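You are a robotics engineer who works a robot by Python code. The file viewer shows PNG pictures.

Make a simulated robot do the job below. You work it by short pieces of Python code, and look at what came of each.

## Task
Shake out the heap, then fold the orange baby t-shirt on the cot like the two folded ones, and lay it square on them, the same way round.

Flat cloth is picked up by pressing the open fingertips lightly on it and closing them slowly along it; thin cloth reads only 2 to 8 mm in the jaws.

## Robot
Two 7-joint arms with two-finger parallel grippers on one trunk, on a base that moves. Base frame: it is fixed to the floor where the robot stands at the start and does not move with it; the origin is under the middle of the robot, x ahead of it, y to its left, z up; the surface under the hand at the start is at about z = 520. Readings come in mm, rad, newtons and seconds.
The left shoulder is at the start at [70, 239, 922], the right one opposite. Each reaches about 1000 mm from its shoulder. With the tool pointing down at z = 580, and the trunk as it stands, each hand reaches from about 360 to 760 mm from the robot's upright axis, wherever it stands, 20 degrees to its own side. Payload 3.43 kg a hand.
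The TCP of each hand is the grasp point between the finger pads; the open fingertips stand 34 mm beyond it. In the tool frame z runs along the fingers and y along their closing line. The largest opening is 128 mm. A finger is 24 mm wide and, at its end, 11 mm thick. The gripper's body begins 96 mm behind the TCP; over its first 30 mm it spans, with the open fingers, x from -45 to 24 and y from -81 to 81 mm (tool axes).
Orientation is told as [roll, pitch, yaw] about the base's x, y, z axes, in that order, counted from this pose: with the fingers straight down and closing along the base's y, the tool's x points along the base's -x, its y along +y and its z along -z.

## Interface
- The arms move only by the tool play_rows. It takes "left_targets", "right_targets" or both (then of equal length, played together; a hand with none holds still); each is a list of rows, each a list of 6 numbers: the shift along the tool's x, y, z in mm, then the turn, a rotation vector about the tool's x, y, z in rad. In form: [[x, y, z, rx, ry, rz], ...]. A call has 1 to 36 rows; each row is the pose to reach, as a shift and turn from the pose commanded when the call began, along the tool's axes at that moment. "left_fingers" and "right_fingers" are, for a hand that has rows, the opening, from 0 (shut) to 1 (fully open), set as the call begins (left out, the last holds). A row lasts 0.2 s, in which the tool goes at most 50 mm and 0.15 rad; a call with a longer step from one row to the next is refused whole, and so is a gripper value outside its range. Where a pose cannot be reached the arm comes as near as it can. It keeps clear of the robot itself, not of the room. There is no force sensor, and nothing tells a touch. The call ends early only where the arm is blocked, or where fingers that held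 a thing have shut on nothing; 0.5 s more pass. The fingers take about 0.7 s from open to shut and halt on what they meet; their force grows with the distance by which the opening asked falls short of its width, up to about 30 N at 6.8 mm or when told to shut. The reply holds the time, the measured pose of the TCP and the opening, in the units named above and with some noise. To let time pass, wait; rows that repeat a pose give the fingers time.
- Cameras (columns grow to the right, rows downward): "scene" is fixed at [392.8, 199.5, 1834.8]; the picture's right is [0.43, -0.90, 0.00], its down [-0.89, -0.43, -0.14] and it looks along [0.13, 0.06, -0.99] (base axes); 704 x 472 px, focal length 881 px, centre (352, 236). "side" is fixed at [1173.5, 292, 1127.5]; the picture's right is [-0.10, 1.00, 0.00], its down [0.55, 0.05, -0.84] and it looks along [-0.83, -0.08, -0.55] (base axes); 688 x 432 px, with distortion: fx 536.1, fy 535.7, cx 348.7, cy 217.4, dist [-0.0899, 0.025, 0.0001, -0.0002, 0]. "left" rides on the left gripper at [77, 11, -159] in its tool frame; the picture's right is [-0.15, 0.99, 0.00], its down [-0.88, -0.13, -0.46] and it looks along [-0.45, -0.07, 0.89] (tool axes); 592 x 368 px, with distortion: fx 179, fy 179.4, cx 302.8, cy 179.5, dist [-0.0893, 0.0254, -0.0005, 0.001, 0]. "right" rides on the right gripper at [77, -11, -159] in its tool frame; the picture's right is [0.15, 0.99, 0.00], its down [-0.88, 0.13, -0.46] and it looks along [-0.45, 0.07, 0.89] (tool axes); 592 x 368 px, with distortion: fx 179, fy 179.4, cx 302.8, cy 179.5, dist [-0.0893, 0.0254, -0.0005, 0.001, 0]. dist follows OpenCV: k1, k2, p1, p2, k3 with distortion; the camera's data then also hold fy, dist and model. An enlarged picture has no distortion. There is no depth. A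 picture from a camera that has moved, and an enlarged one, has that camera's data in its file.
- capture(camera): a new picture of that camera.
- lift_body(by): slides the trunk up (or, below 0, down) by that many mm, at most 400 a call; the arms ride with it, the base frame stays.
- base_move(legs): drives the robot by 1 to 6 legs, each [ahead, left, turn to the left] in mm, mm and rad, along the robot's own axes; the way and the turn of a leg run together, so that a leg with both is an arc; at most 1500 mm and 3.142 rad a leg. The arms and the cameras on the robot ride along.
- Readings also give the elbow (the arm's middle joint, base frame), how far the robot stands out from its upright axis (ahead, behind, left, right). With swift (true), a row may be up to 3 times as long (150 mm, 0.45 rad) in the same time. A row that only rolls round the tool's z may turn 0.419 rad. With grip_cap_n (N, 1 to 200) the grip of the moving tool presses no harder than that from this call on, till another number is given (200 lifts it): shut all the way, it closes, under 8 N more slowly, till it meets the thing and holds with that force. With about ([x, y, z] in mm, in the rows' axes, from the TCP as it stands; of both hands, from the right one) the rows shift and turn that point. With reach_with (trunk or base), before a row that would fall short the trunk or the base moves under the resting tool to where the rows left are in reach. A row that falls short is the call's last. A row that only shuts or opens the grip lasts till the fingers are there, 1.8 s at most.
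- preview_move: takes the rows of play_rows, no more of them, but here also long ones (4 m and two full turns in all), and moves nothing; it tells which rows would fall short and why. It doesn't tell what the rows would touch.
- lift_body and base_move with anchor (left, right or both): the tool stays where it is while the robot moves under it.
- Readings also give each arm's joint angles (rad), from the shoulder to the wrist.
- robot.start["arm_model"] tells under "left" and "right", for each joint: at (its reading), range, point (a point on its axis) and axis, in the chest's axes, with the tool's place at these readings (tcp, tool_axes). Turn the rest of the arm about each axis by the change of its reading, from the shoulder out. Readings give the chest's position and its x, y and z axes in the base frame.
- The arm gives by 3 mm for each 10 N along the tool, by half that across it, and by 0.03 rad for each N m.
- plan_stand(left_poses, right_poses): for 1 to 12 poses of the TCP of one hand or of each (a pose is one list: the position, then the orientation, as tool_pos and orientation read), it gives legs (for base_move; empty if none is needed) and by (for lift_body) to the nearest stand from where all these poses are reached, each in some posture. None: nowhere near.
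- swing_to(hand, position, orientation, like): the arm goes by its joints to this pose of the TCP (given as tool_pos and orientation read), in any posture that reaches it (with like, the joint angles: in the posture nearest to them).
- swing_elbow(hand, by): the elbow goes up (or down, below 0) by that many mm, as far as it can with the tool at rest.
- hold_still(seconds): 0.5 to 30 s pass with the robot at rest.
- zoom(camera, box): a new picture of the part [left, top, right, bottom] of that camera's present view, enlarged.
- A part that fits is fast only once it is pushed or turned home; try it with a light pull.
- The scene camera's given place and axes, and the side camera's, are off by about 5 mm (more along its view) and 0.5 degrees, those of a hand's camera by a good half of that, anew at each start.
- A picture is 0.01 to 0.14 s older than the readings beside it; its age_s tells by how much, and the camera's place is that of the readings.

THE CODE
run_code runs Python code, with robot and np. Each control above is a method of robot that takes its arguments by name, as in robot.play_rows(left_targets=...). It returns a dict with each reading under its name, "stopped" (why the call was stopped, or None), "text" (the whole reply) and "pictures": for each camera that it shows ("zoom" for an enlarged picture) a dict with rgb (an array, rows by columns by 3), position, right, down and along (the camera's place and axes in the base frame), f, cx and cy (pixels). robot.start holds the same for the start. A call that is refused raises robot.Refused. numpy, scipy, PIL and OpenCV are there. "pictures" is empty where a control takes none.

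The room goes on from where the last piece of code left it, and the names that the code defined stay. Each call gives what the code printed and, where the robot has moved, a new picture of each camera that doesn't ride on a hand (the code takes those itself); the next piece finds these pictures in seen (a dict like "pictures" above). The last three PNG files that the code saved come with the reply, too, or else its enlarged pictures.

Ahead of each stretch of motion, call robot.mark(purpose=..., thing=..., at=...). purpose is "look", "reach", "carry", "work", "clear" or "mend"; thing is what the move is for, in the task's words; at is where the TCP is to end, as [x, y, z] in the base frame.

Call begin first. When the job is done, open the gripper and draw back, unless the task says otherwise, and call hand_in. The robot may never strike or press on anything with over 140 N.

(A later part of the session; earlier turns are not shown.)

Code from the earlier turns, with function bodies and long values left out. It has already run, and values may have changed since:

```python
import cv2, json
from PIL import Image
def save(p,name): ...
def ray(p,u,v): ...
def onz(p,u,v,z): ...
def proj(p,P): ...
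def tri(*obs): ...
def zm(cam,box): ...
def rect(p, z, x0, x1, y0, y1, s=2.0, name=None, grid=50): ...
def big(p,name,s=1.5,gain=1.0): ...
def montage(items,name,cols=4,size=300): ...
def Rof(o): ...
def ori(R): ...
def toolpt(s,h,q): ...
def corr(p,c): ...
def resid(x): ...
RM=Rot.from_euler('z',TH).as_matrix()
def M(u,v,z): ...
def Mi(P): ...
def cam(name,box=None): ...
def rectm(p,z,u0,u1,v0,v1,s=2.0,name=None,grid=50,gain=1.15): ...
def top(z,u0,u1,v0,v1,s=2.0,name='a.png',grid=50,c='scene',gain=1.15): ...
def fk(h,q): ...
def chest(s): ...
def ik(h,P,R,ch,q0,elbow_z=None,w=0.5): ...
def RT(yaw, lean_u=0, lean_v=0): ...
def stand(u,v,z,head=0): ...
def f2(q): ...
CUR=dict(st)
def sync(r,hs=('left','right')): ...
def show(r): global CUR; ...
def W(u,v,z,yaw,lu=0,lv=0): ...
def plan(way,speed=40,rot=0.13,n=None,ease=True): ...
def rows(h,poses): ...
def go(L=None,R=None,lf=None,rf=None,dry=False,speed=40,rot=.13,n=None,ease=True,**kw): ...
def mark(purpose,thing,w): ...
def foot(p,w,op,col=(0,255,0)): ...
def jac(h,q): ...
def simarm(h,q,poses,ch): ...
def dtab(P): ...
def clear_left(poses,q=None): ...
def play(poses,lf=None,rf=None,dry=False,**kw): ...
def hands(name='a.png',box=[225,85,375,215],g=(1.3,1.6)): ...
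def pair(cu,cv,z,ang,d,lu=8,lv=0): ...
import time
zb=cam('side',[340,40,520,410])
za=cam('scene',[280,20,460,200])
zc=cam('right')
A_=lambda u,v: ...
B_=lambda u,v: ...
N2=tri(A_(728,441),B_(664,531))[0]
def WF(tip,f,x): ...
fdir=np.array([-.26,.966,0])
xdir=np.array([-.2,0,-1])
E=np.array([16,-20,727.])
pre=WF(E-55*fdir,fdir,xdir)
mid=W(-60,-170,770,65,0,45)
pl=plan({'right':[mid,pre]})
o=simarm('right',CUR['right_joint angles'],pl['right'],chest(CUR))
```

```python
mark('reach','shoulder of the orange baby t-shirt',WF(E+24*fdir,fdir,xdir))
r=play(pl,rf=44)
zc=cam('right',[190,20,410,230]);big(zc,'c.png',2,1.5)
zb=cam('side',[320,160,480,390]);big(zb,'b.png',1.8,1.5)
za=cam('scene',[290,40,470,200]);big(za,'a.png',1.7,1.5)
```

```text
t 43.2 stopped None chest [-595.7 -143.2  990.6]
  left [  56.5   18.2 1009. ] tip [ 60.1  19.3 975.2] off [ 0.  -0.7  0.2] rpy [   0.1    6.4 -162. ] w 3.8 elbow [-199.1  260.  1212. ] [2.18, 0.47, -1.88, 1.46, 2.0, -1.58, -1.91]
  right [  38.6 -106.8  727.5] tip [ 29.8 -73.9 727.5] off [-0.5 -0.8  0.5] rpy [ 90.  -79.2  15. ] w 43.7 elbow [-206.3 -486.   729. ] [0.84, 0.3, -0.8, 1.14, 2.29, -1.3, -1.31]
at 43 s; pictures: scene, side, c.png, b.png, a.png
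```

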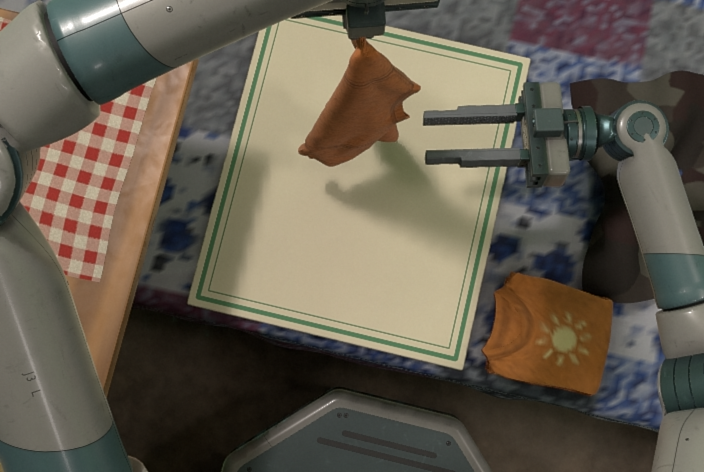

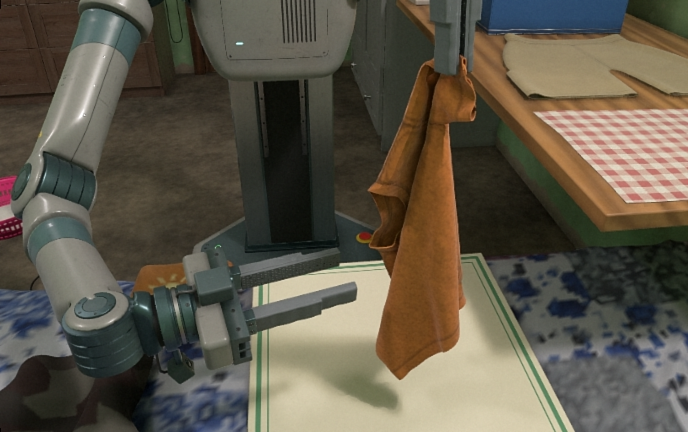

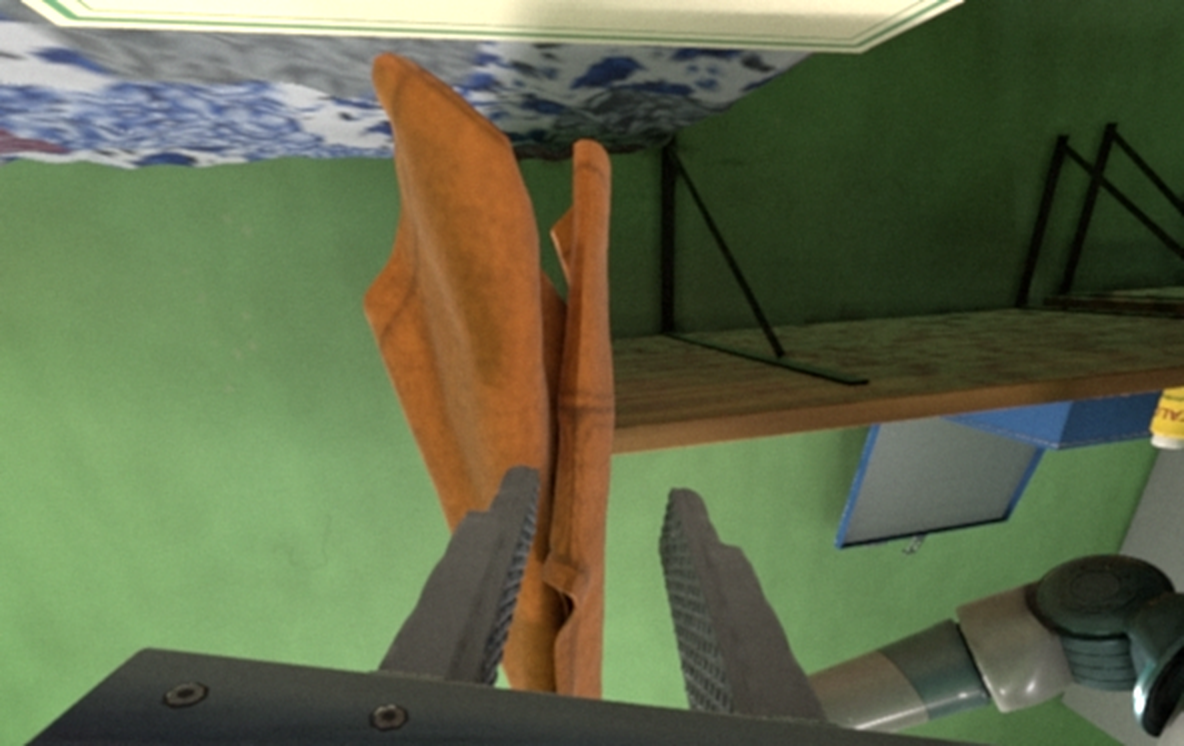

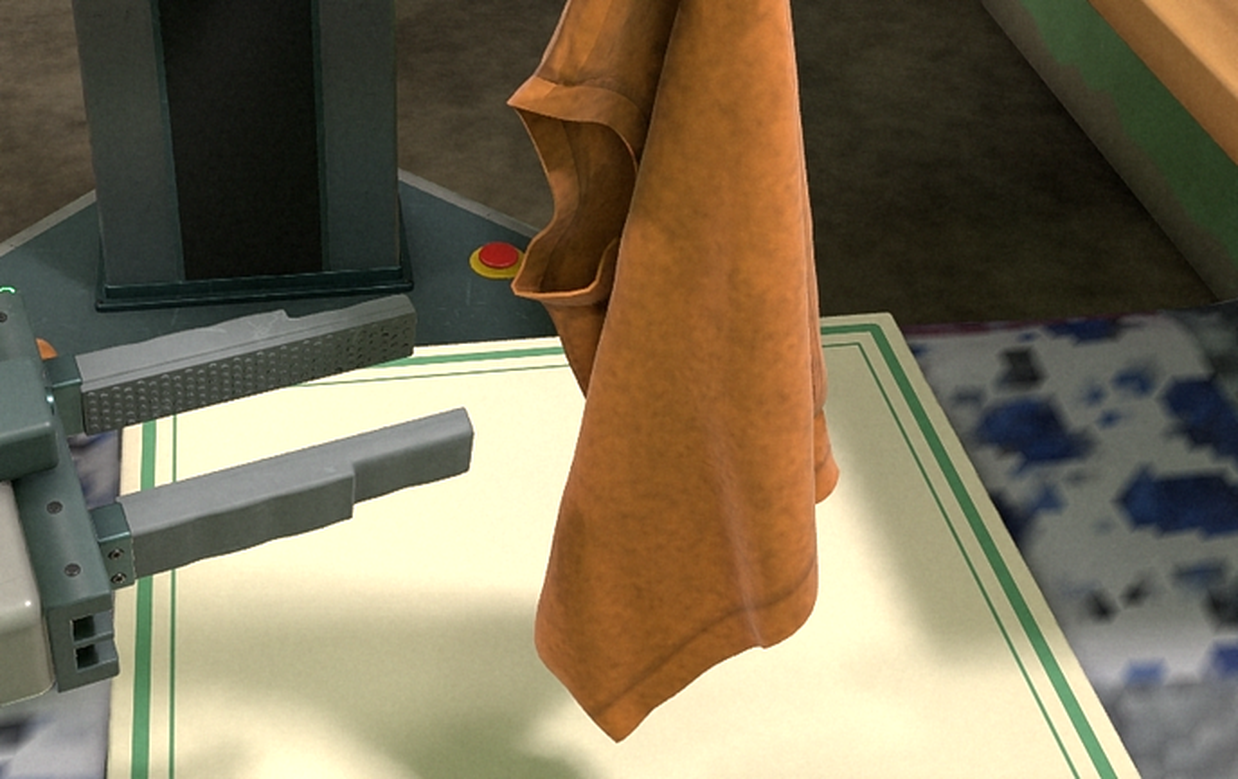

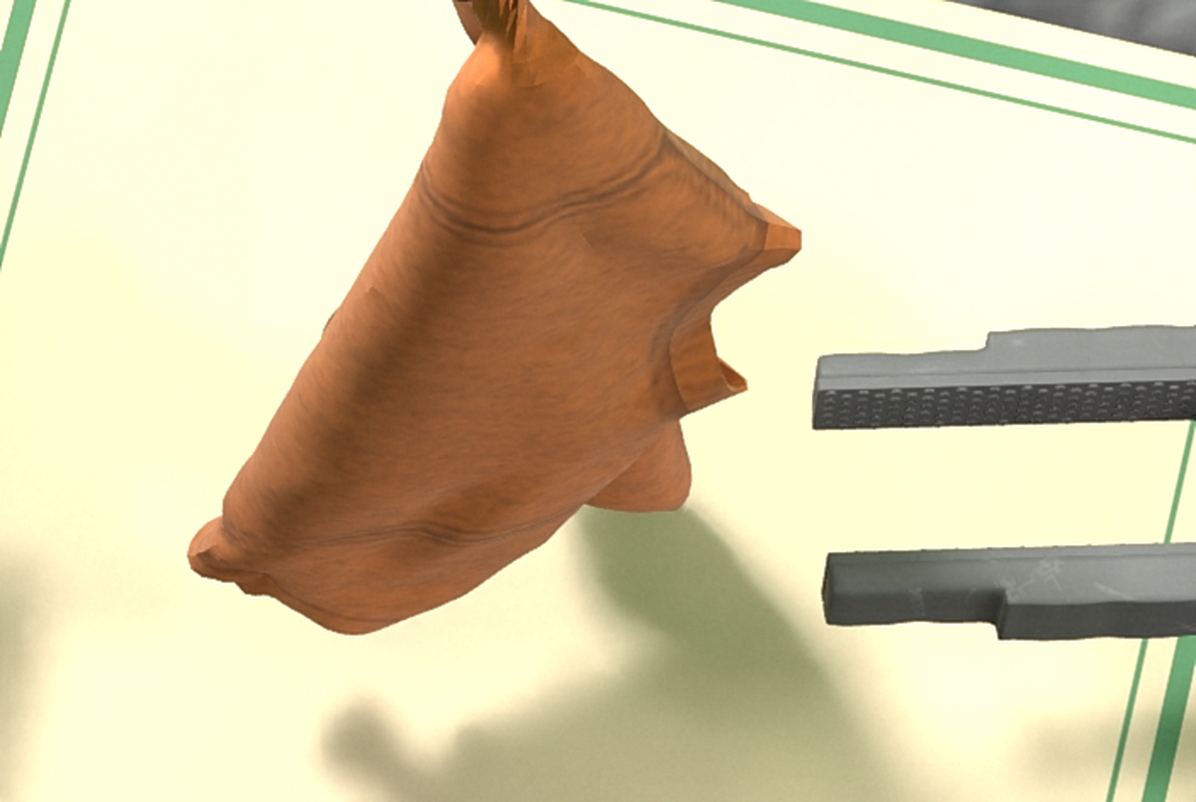

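```python
C_=lambda u,v:(zc,u/2,v/2);B_=lambda u,v:(zb,u/1.8,v/1.8)
for n,obs in[('neck2',[A_(746,383),C_(577,597),B_(514,287)]),('rib2',[A_(683,415),C_(563,561),B_(549,307)]),('seam2',[A_(555,525),C_(585,405)]),('cuff2',[A_(360,630),C_(588,142)]),('hem',[B_(618,740),C_(367,297)]),('hem2',[B_(538,640),C_(388,57)]),('hem2',[A_(688,500),C_(388,57)])]:
    P,e=tri(*obs);print(n,Mi(P),e)
im=np.array(Image.open('c.png'))
for op,col,tip in[(26,(0,255,0),np.array([10,0,727.]))]:
    w=WF(tip,fdir,xdir)
    for s in(-1,1):
        for dz in(34,10):
            pts=[w[0]+w[1]@np.array([x,s*(op/2+y),dz]) for x,y in[(-12,0),(12,0),(12,11),(-12,11)]]
            cv2.polylines(im,[np.round(proj(zc,pts)*2).astype(np.int32)],True,col if dz==34 else (0,0,255),1,cv2.LINE_AA)
Image.fromarray(im[250:700,350:800]).resize((900,900)).save('c.png')
for v in(-30,-20,-10,0,10):
    o,d=ray(*C_(548,450));o=Mi(o);d=d@RM;print('gap ray',o+d*(v-o[1])/d[1])
```

```text
neck2 [ 38.2 -49.1 771.8] [1.5, 1.4, 0.3]
rib2 [ 35.4 -35.8 759.9] [3.7, 4.1, 0.9]
seam2 [ 15.6  -7.7 701.2] [4.3, 4.3]
cuff2 [ -3.   43.9 600.5] [3.5, 3.5]
hem [108.2 -22.3 647.1] [13.4, 13.4]
hem2 [ 65.8 -42.2 607.9] [16.9, 16.9]
hem2 [ 66.6 -38.8 591.8] [11.7, 11.7]
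gap ray [ 40.9 -30.  713.6]
gap ray [ 39.3 -20.  716.3]
gap ray [ 37.8 -10.  719.1]
gap ray [ 36.2   0.  721.9]
gap ray [ 34.7  10.  724.6]
at 43 s; pictures: c.png
```

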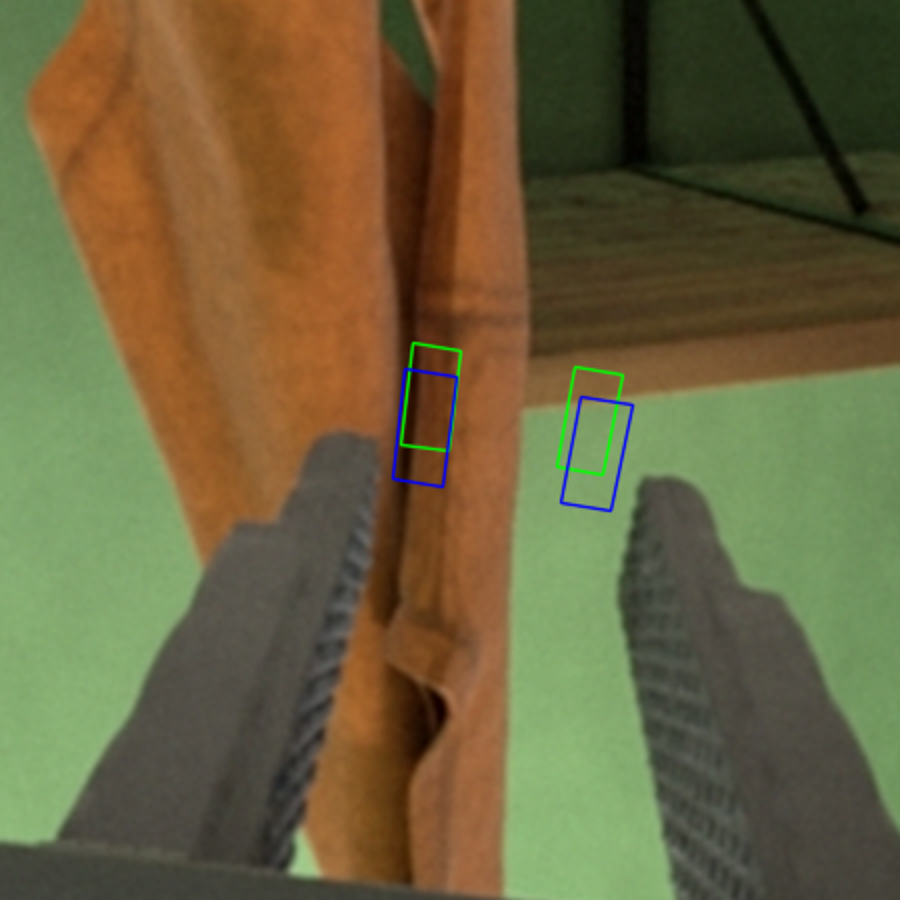

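```python
zc=cam('right',[240,70,350,200]);big(zc,'c.png',2,1.5)
zb=cam('side',[320,160,480,390]);big(zb,'b.png',1.8,1.5)
za=cam('scene',[290,40,470,200]);big(za,'a.png',1.7,1.5)
```

```text
at 43 s; pictures: c.png, b.png, a.png
```

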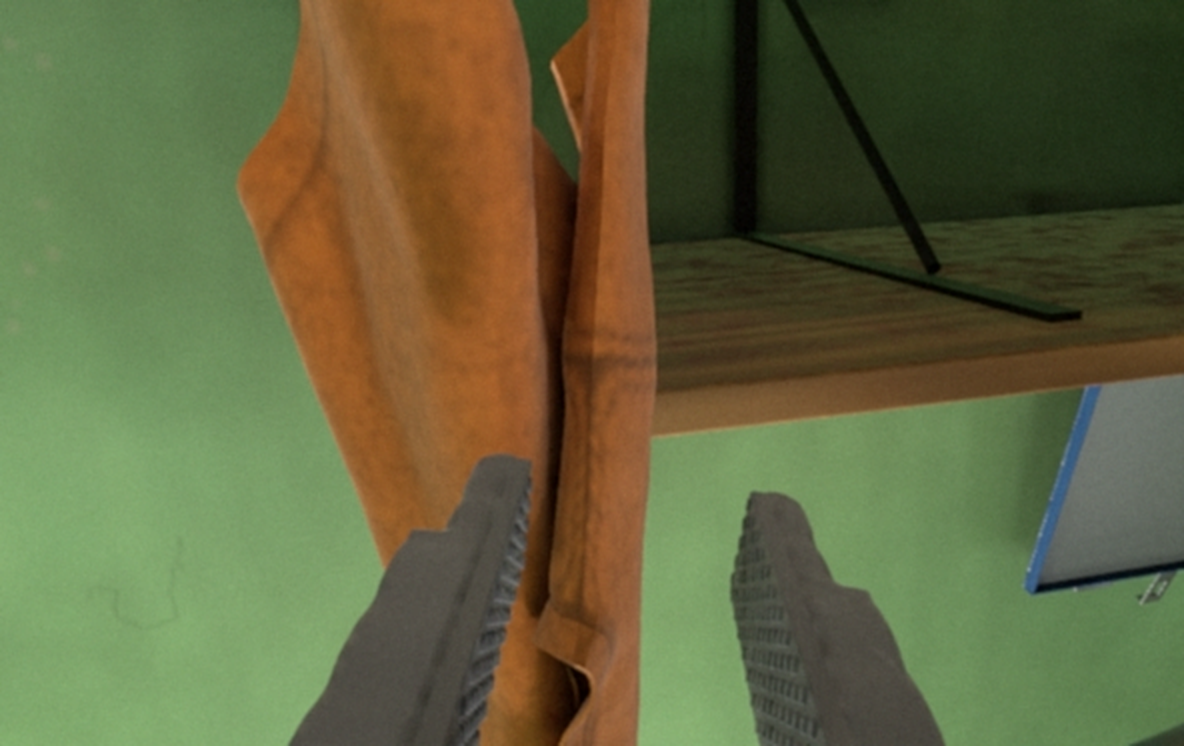

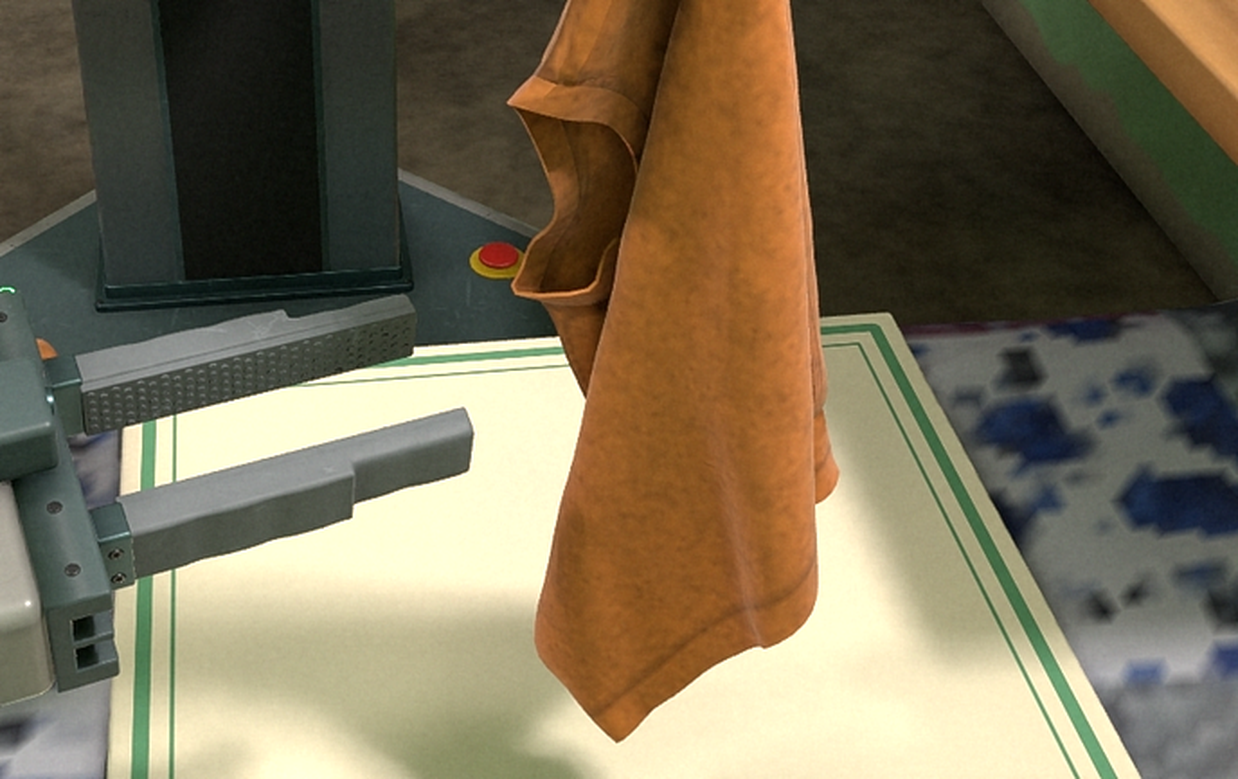

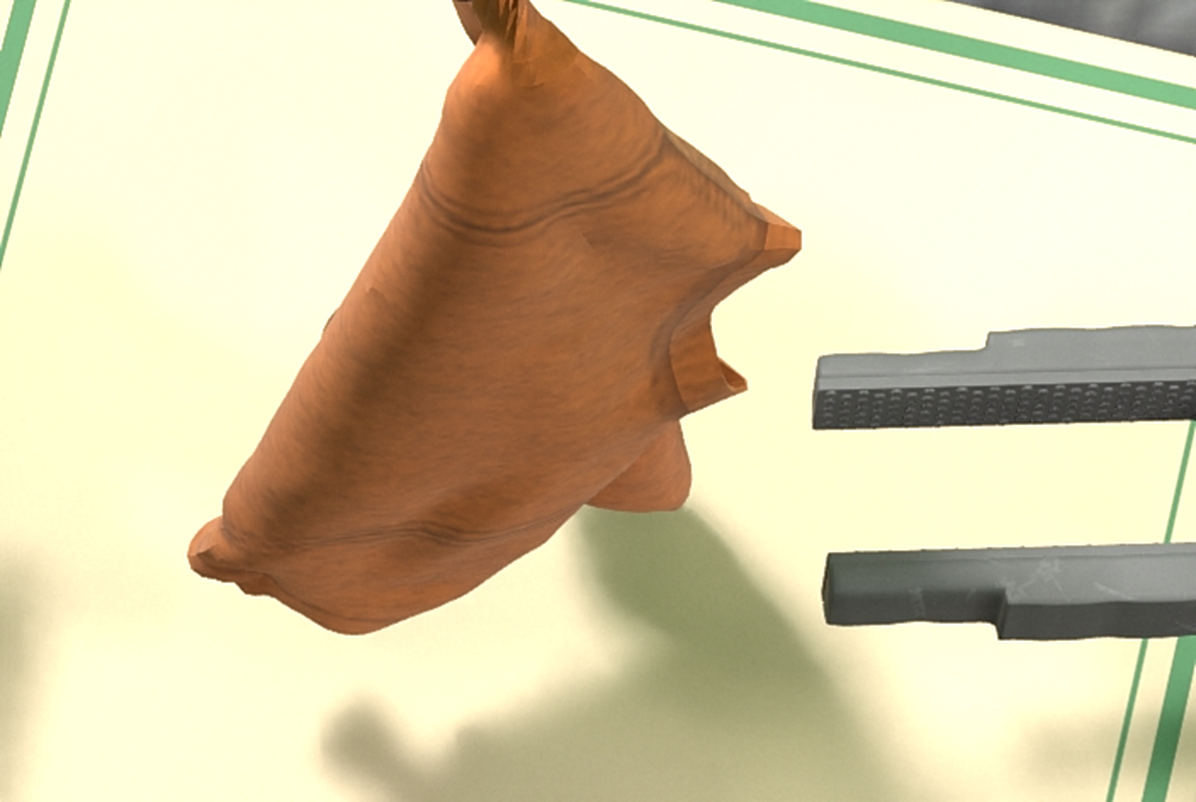

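```python
w_=CUR['right_gripper_width']
print(proj(zc,[toolpt(CUR,'right',[12,s*w_/2,34]) for s in(-1,1)])*2, 'seen (531,461) (750,493)')
print('scene',proj(za,[toolpt(CUR,'right',[x,s*w_/2,34]) for s in(-1,1) for x in(-12,12)])*1.7)
print('side',proj(zb,[toolpt(CUR,'right',[x,s*(w_/2+t),34]) for s,t in((-1,11),(1,0)) for x in(-12,12)])*1.8)
for n,px in[('seamline',(580,450)),('tube far side',(558,450)),('tube near side',(650,450)),('pleat',(546,450))]:
    o,d=ray(*C_(*px));o=Mi(o);d=d@RM;print(n,[ (o+d*(v-o[1])/d[1]).round().tolist() for v in(-20,0)])
```

```text
[[542.4 472. ]
 [755.2 502.5]] seen (531,461) (750,493)
scene [[820.  391. ]
 [813.8 432.6]
 [829.2 546.7]
 [822.8 585.8]]
side [[475.8 429.1]
 [470.1 473.7]
 [417.6 313.5]
 [413.7 358.6]]
seamline [[31.0, -20.0, 723.0], [27.0, 0.0, 729.0]]
tube far side [[37.0, -20.0, 722.0], [33.0, 0.0, 728.0]]
tube near side [[13.0, -20.0, 725.0], [7.0, 0.0, 731.0]]
pleat [[40.0, -20.0, 722.0], [37.0, 0.0, 728.0]]
at 43 s; pictures: none, as the robot has not moved
```

```python
xd2=np.array([-.12,0,-1])
r=go(R=[WF([16.5,-26,727],fdir,xd2),WF([4,3,727],fdir,xd2)],n=7)
zc=cam('right',[240,70,350,200]);big(zc,'c.png',1.6,1.5)
zb=cam('side',[320,160,480,390]);big(zb,'b.png',1.4,1.5)
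za=cam('scene',[290,40,470,200]);big(za,'a.png',1.3,1.5)
```

```text
t 45.1 stopped None chest [-595.8 -143.   990.9]
  left [  56.6   18.4 1008.9] tip [ 60.2  19.5 975.1] off [ 0.2 -0.4  0.1] rpy [   0.1    6.3 -162. ] w 3.8 elbow [-199.1  260.  1212. ] [2.18, 0.47, -1.88, 1.46, 2.0, -1.58, -1.91]
  right [ 12.1 -30.5 727.8] tip [  3.2   2.3 727.8] off [-0.7 -0.7  0.8] rpy [ 89.9 -83.2  15.2] w 43.7 elbow [-207.8 -449.9  716. ] [0.81, 0.21, -0.85, 1.22, 2.22, -1.17, -1.33]
at 47 s; pictures: scene, side, c.png, b.png, a.png
```

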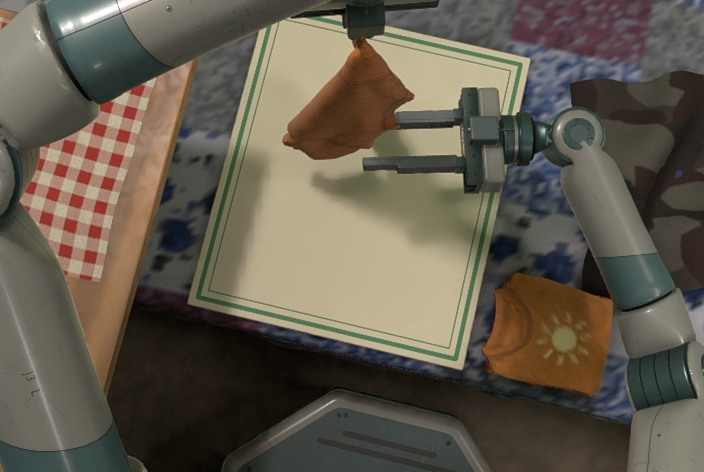

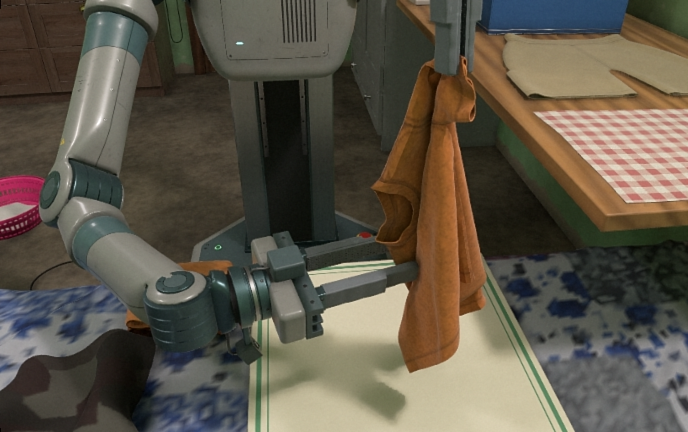

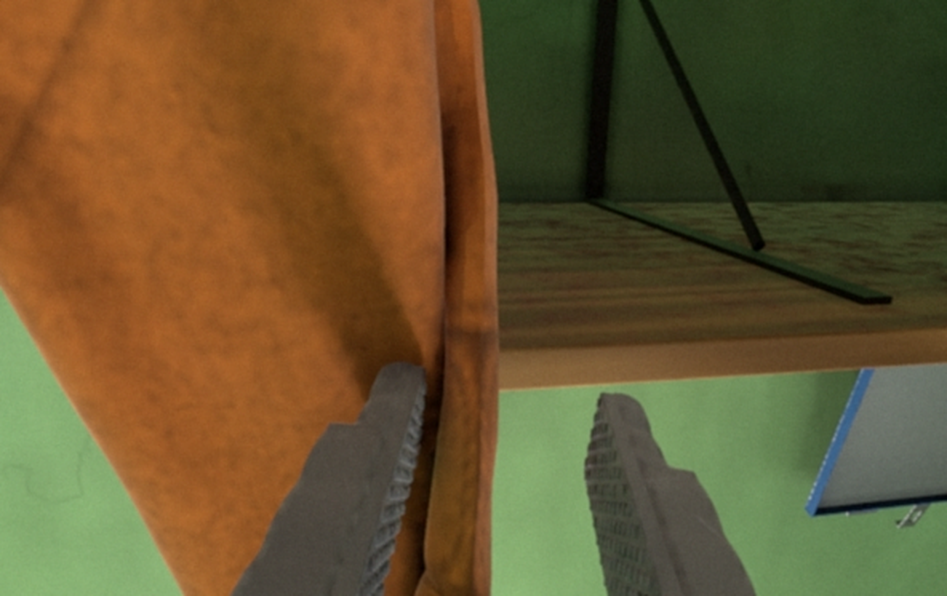

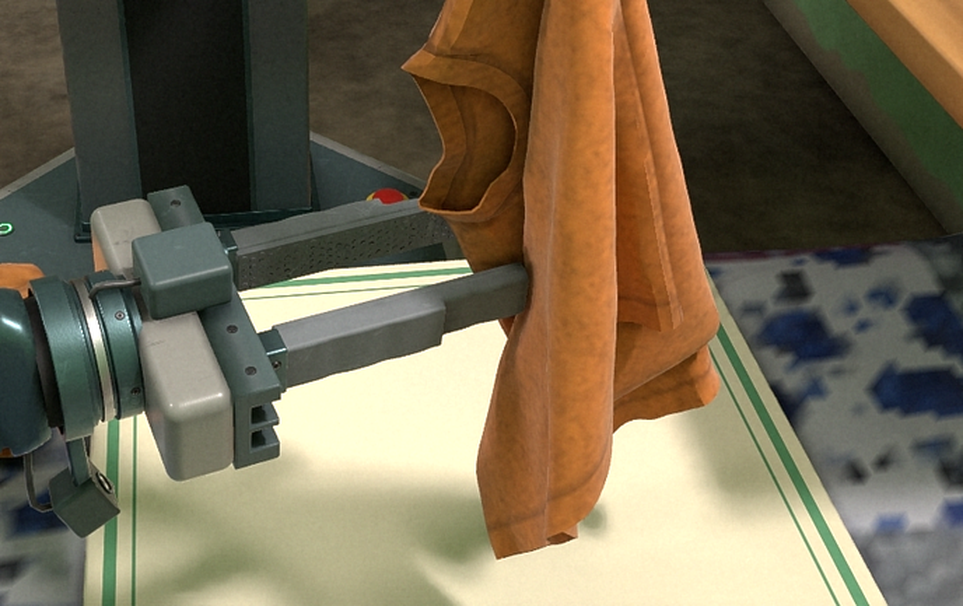

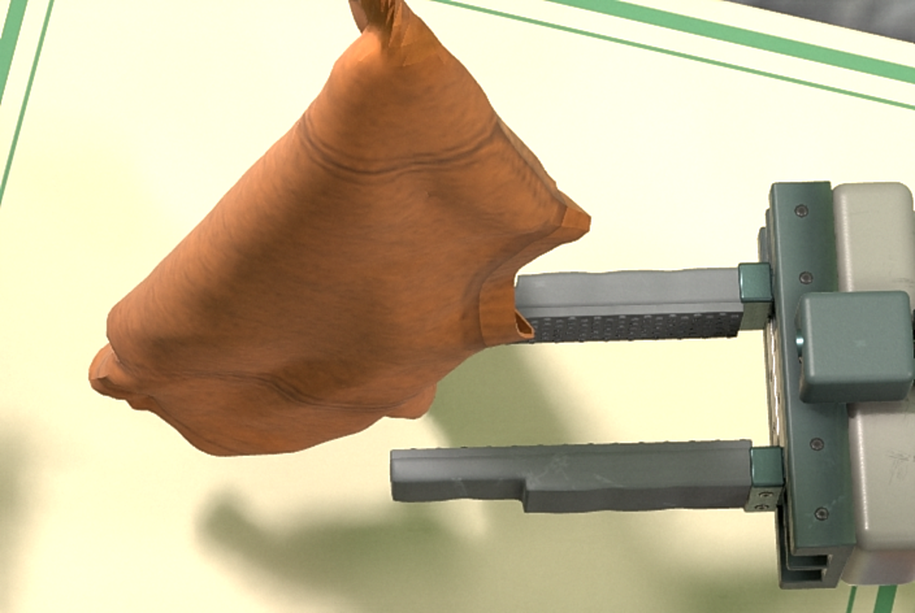

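```python
ps=[WF(np.array([4,3,727])+np.array([-1,10,1])*s,fdir,xd2) for s in(.1,.25,.4,.55,.7,.85,1,1,1,1,1,1)]
r=play({'right':ps},rf=0,grip_cap_n=7.9)
zc=cam('right',[240,70,350,200]);big(zc,'c.png',1.6,1.5)
zb=cam('side',[350,190,480,330]);big(zb,'b.png',1.4,1.5)
```

```text
t 51.4 stopped None chest [-595.8 -142.9  990.9]
  left [  56.5   18.6 1008.8] tip [ 60.1  19.6 975. ] off [ 0.1 -0.3  0. ] rpy [   0.1    6.3 -162. ] w 3.8 elbow [-199.1  260.  1212. ] [2.18, 0.47, -1.88, 1.46, 2.0, -1.58, -1.91]
  right [ 11.  -20.2 728.3] tip [  2.1  12.6 728.3] off [-0.8 -0.4  0.3] rpy [ 89.3 -83.4  15.8] w 2.7 elbow [-207.3 -442.9  715. ] [0.82, 0.19, -0.85, 1.22, 2.21, -1.16, -1.32]
at 52 s; pictures: scene, side, c.png, b.png
```

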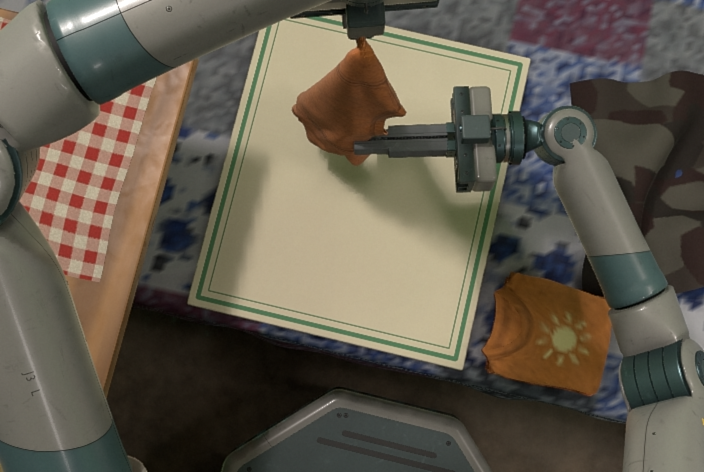

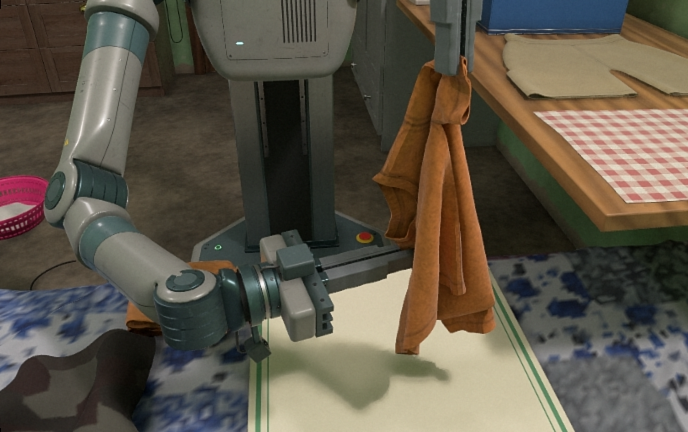

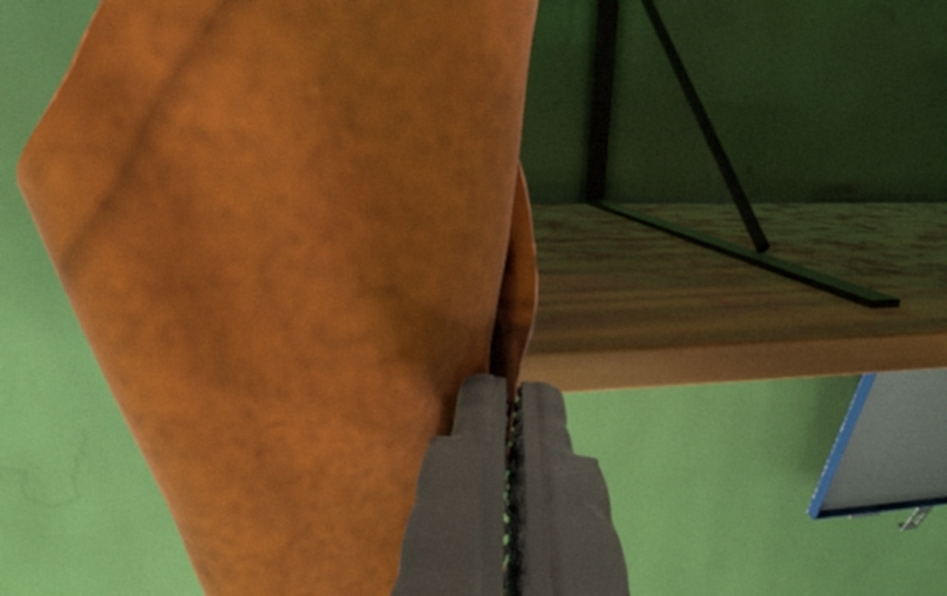

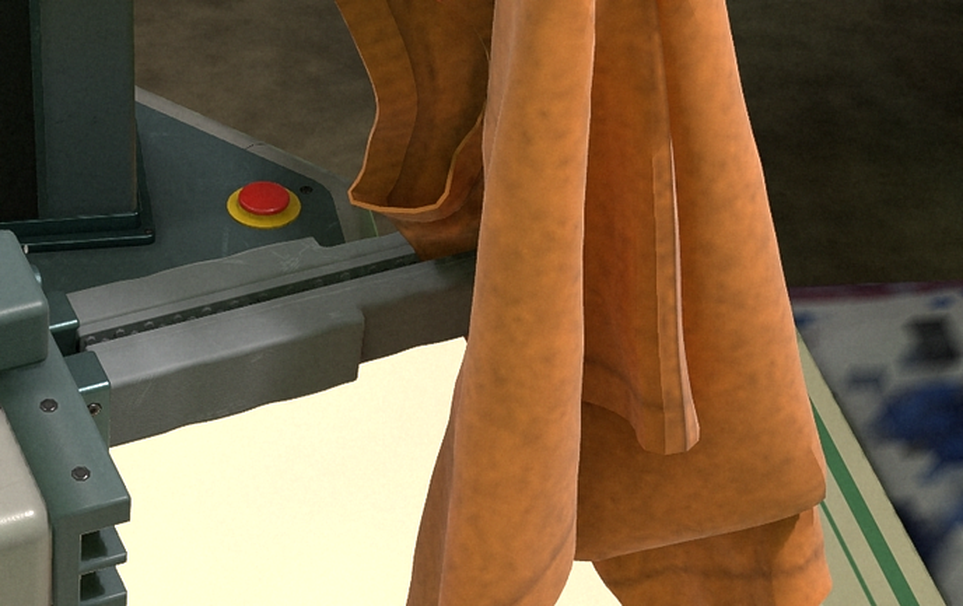

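```python
L=[W(80,25,945,-168,6),W(105,45,880,-172,6)];R=[W(-80,0,800,60,0,45),W(-150,5,918,8,4,5)]
mark('work','shake out the orange baby t-shirt',R[-1])
pl=plan({'left':L,'right':R})
print([round(np.linalg.norm(a[0]+34*a[1][:,2]-b[0]-34*b[1][:,2])) for a,b in zip(pl['left'],pl['right'])])
r=play(pl,lf=0,rf=0,grip_cap_n=200)
zb=cam('side',[330,40,560,400]);big(zb,'b.png',2.0,1.5)
za=cam('scene',[250,0,470,260]);big(za,'a.png',1.5,1.5)
```

```text
[252, 247, 242, 237, 232, 227, 224, 220, 218, 216, 216, 216, 218, 221, 225, 232, 239, 249, 257, 261]
t 56.4 stopped None chest [-595.8 -142.2  990.7]
  left [101.9  45.  914.4] tip [105.5  45.1 880.6] off [ 0.4 -0.   0.6] rpy [   0.7    6.1 -171.9] w 3.8 elbow [-173.2  275.9 1151. ] [2.02, 0.51, -1.9, 1.42, 1.88, -1.47, -2.14]
  right [-152.8    2.1  952.3] tip [-150.4    5.1  918.5] off [-0.5  0.   0.5] rpy [ 4.4 -4.8  7.8] w 2.3 elbow [-130.6 -351.9 1145. ] [1.92, 0.0, -1.4, 1.75, 1.86, -1.6, 1.65]
at 57 s; pictures: scene, side, b.png, a.png
```

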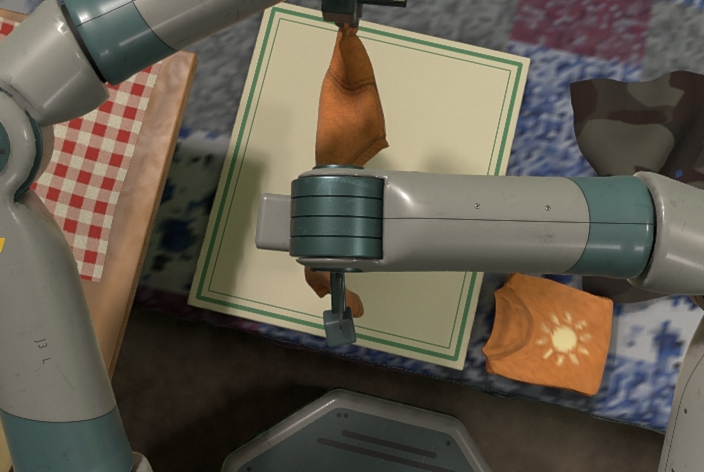

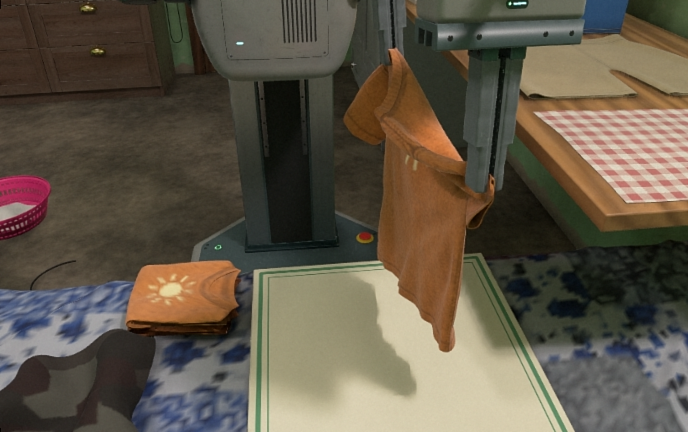

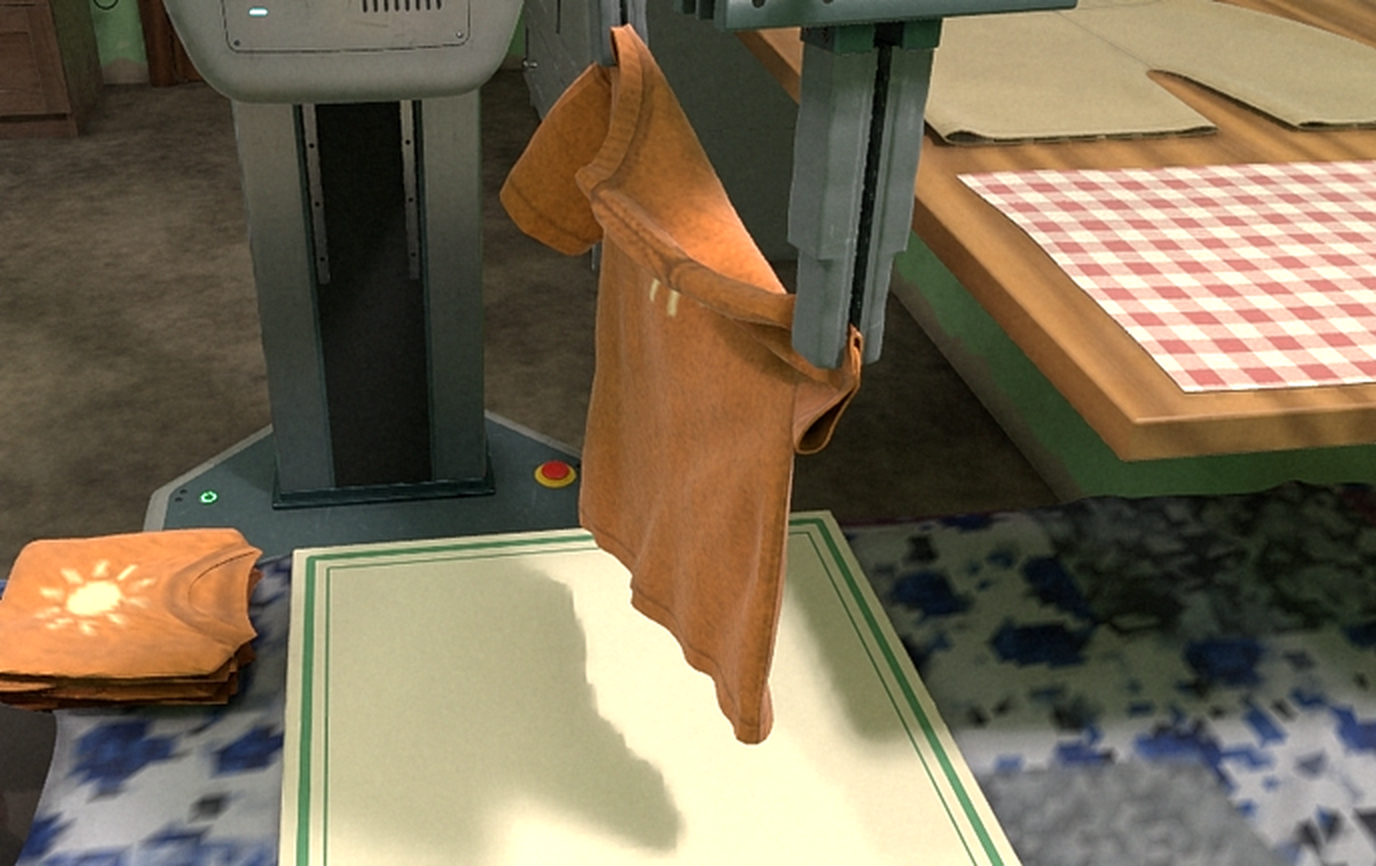

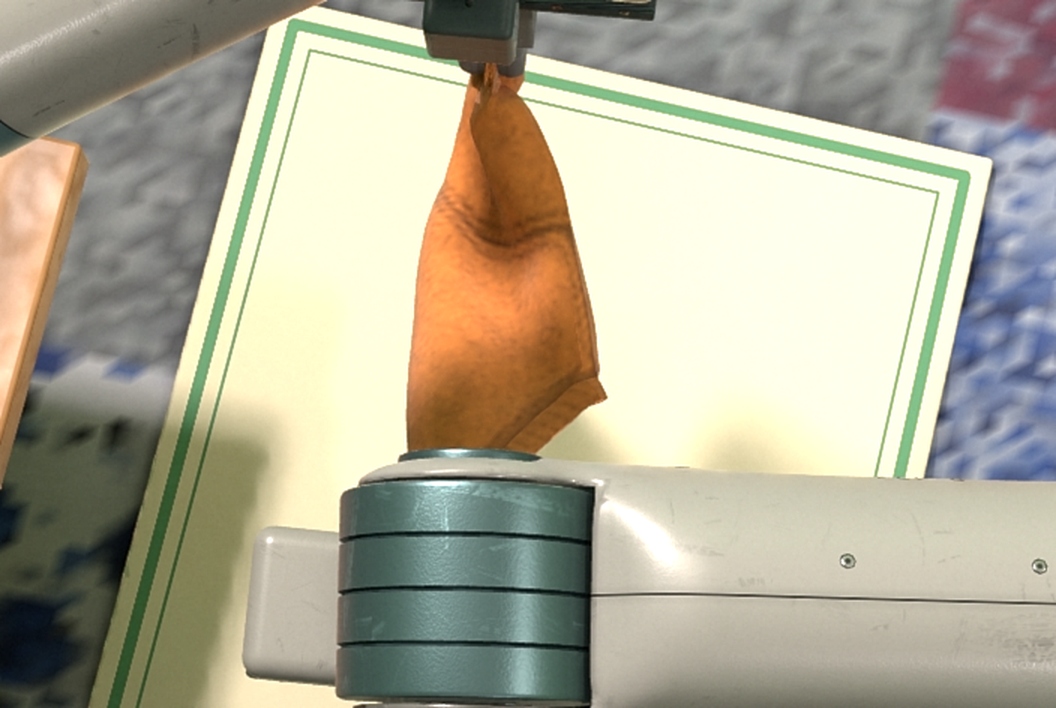

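```python
time.sleep(1)
zb=cam('side',[330,40,560,400]);big(zb,'b.png',2.0,1.5)
tL=Mi(toolpt(CUR,'left',[0,0,34]));tR=Mi(toolpt(CUR,'right',[0,0,34]))
def onplane(p,u,v,off=0):
    o,d=ray(p,u,v);o=Mi(o);d=d@RM;e=tL-tR;n=np.array([-e[1],e[0],0]);n/=np.linalg.norm(n)
    return o+d*((tR+off*n-o)@n)/(d@n)
for n,px in[('near hem',(582,525)),('far hem',(755,740))]:
    print(n,[onplane(zb,px[0]/2,px[1]/2,o).round().tolist() for o in(-10,0,10)])
zl=cam('left',[200,60,400,240]);zr=cam('right',[200,60,400,240])
Image.fromarray(np.hstack([zl['rgb'],zr['rgb']])).save('c.png')
```

```text
near hem [[-154.0, -6.0, 601.0], [-183.0, -0.0, 577.0], [-213.0, 5.0, 554.0]]
far hem [[106.0, 35.0, 666.0], [88.0, 42.0, 646.0], [70.0, 50.0, 625.0]]
at 57 s; pictures: b.png, c.png
```

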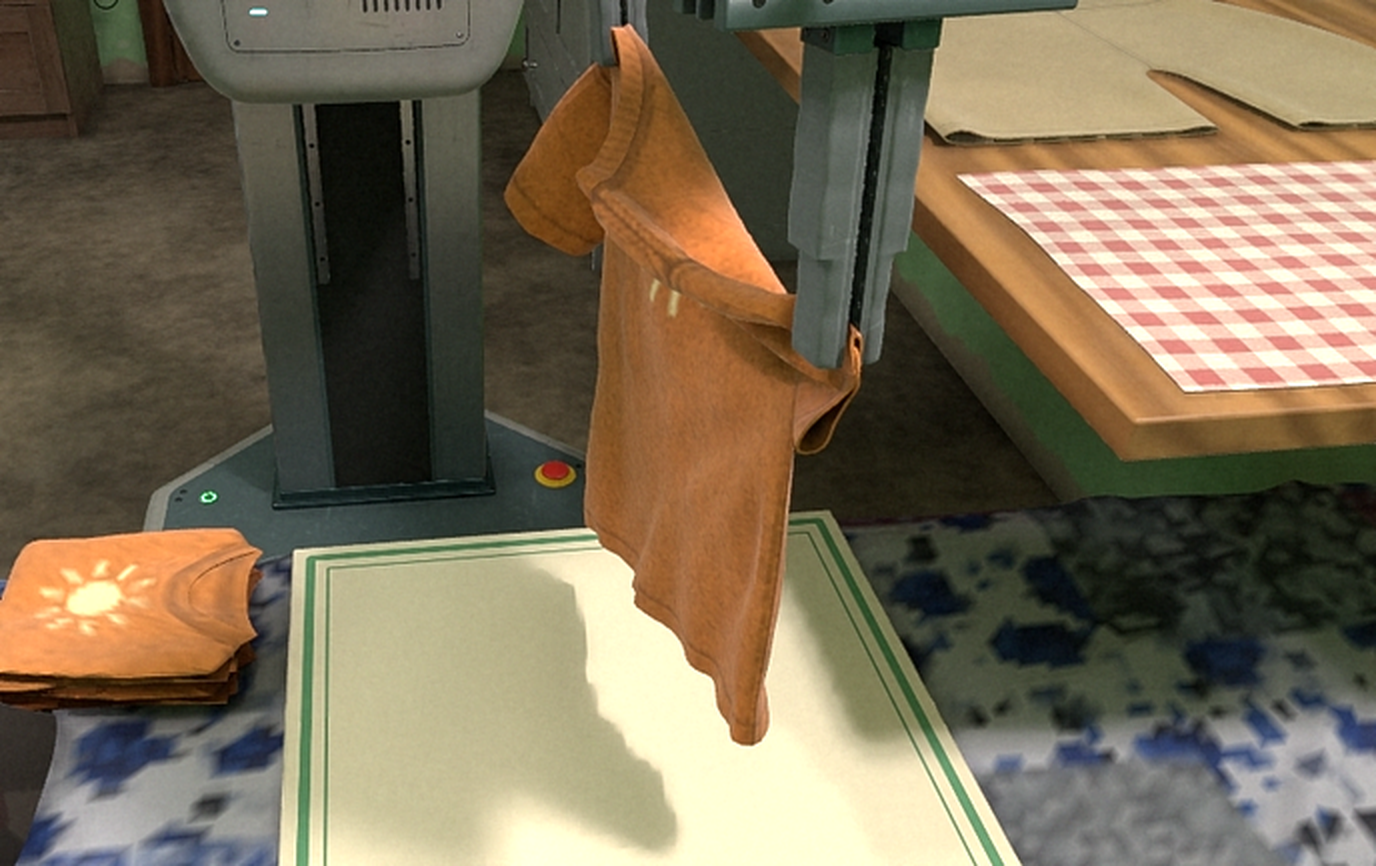

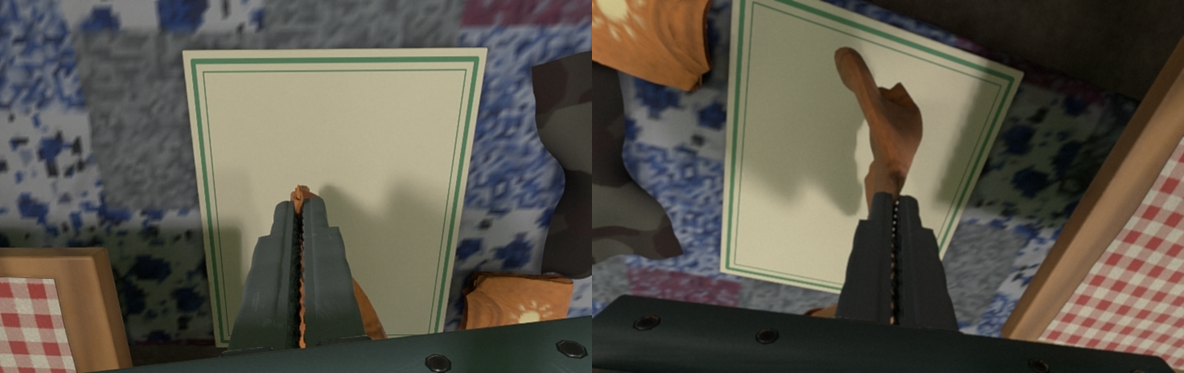

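```python
upL,upR=W(118,55,895,-176,6),W(-146,30,935,4,4,3)
dnL,dnR=W(118,55,820,-176,6),W(-146,30,860,4,4,3)
pl=plan({'left':[upL],'right':[upR]},n=2)
pl['left']+=[dnL,upL,upL,dnL,upL,upL];pl['right']+=[dnR,upR,upR,dnR,upR,upR]
r=play(pl,swift=True)
L=[W(120,140,835,-180,6,0),W(120,135,775,-180,5,-6),W(120,40,670,-180,4,-15),W(118,-112,598,-180,4,-25)]
R=[W(-144,140,875,0,3,4),W(-144,130,815,0,2,2),W(-144,20,695,0,0,-4),W(-146,-152,600,0,0,-10)]
pl=plan({'left':L,'right':R},speed=27)
play(pl,dry=True)
zb=cam('side',[330,40,560,400]);big(zb,'b.png',1.6,1.5)
```

```text
t 59.7 stopped None chest [-595.5 -142.   990.8]
  left [114.8  54.6 928.3] tip [118.3  54.5 894.5] off [ 0.3 -0.4 -0.5] rpy [   0.5    6.  -176. ] w 3.8 elbow [-173.1  271.8 1154. ] [2.03, 0.5, -1.9, 1.35, 1.9, -1.49, -2.28]
  right [-148.9   28.2  969. ] tip [-146.5   30.   935.1] off [-0.5  0.   0.1] rpy [ 2.7 -4.2  3.9] w 2.3 elbow [-139.7 -318.2 1158. ] [1.96, -0.08, -1.4, 1.62, 1.88, -1.64, 1.68]
table clearance {'elbow': 56, 'fore': 62, 'hand': 29} [1.49, 0.4, -1.85, 1.3, 1.85, -0.88, -2.37]
preview 26 rows: every row is in reach
at 61 s; pictures: scene, side, b.png
```

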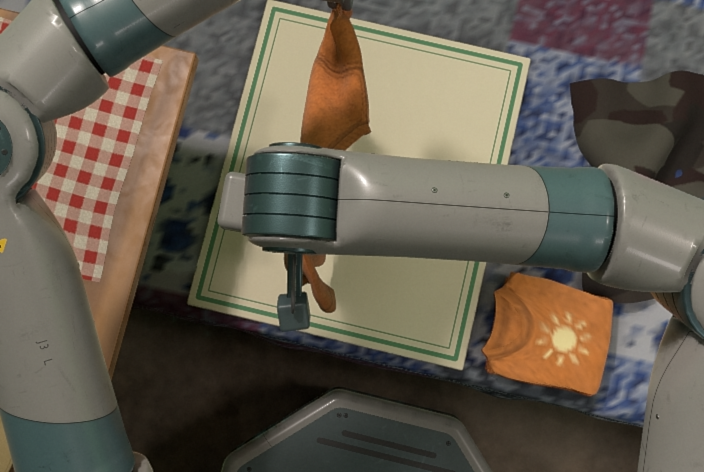

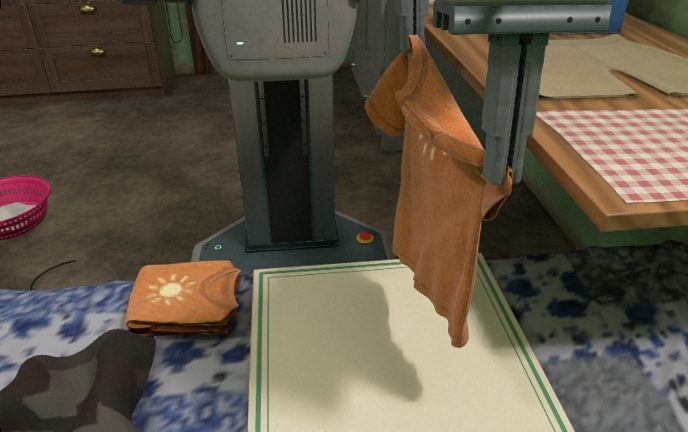

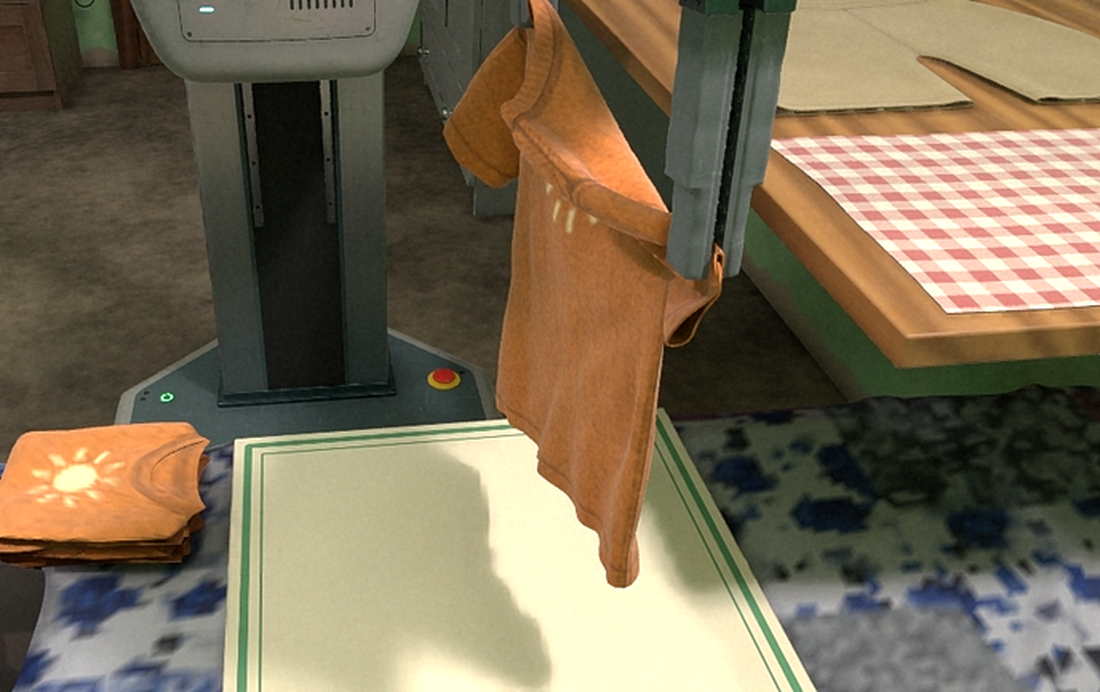

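```python
mark('carry','spread the orange baby t-shirt on the mat',W(-146,-175,533,0))
r=play(pl)
zb=cam('side',[240,220,520,432]);big(zb,'b.png',1.8,1.4)
top(531,-270,200,-260,230,2,'a.png')
hands('c.png',box=[150,60,450,240])
```

```text
t 66.8 stopped None chest [-595.5 -142.7  991.1]
  left [115.7 -98.1 628.9] tip [ 117.9 -112.5  598.2] off [-0.1 -0.4  0.2] rpy [  25.1    3.7 -179.1] w 3.4 elbow [-125.7  235.1  947. ] [1.48, 0.41, -1.83, 1.31, 1.83, -0.89, -2.36]
  right [-147.1 -146.5  634. ] tip [-147.1 -152.5  600.5] off [-1.1 -0.4  0.5] rpy [-10.1   0.    0.1] w 2.3 elbow [-102.6 -417.2  993. ] [1.6, 0.15, -1.96, 1.96, 1.49, -1.38, 1.82]
at 67 s; pictures: scene, side, b.png, a.png, c.png
```

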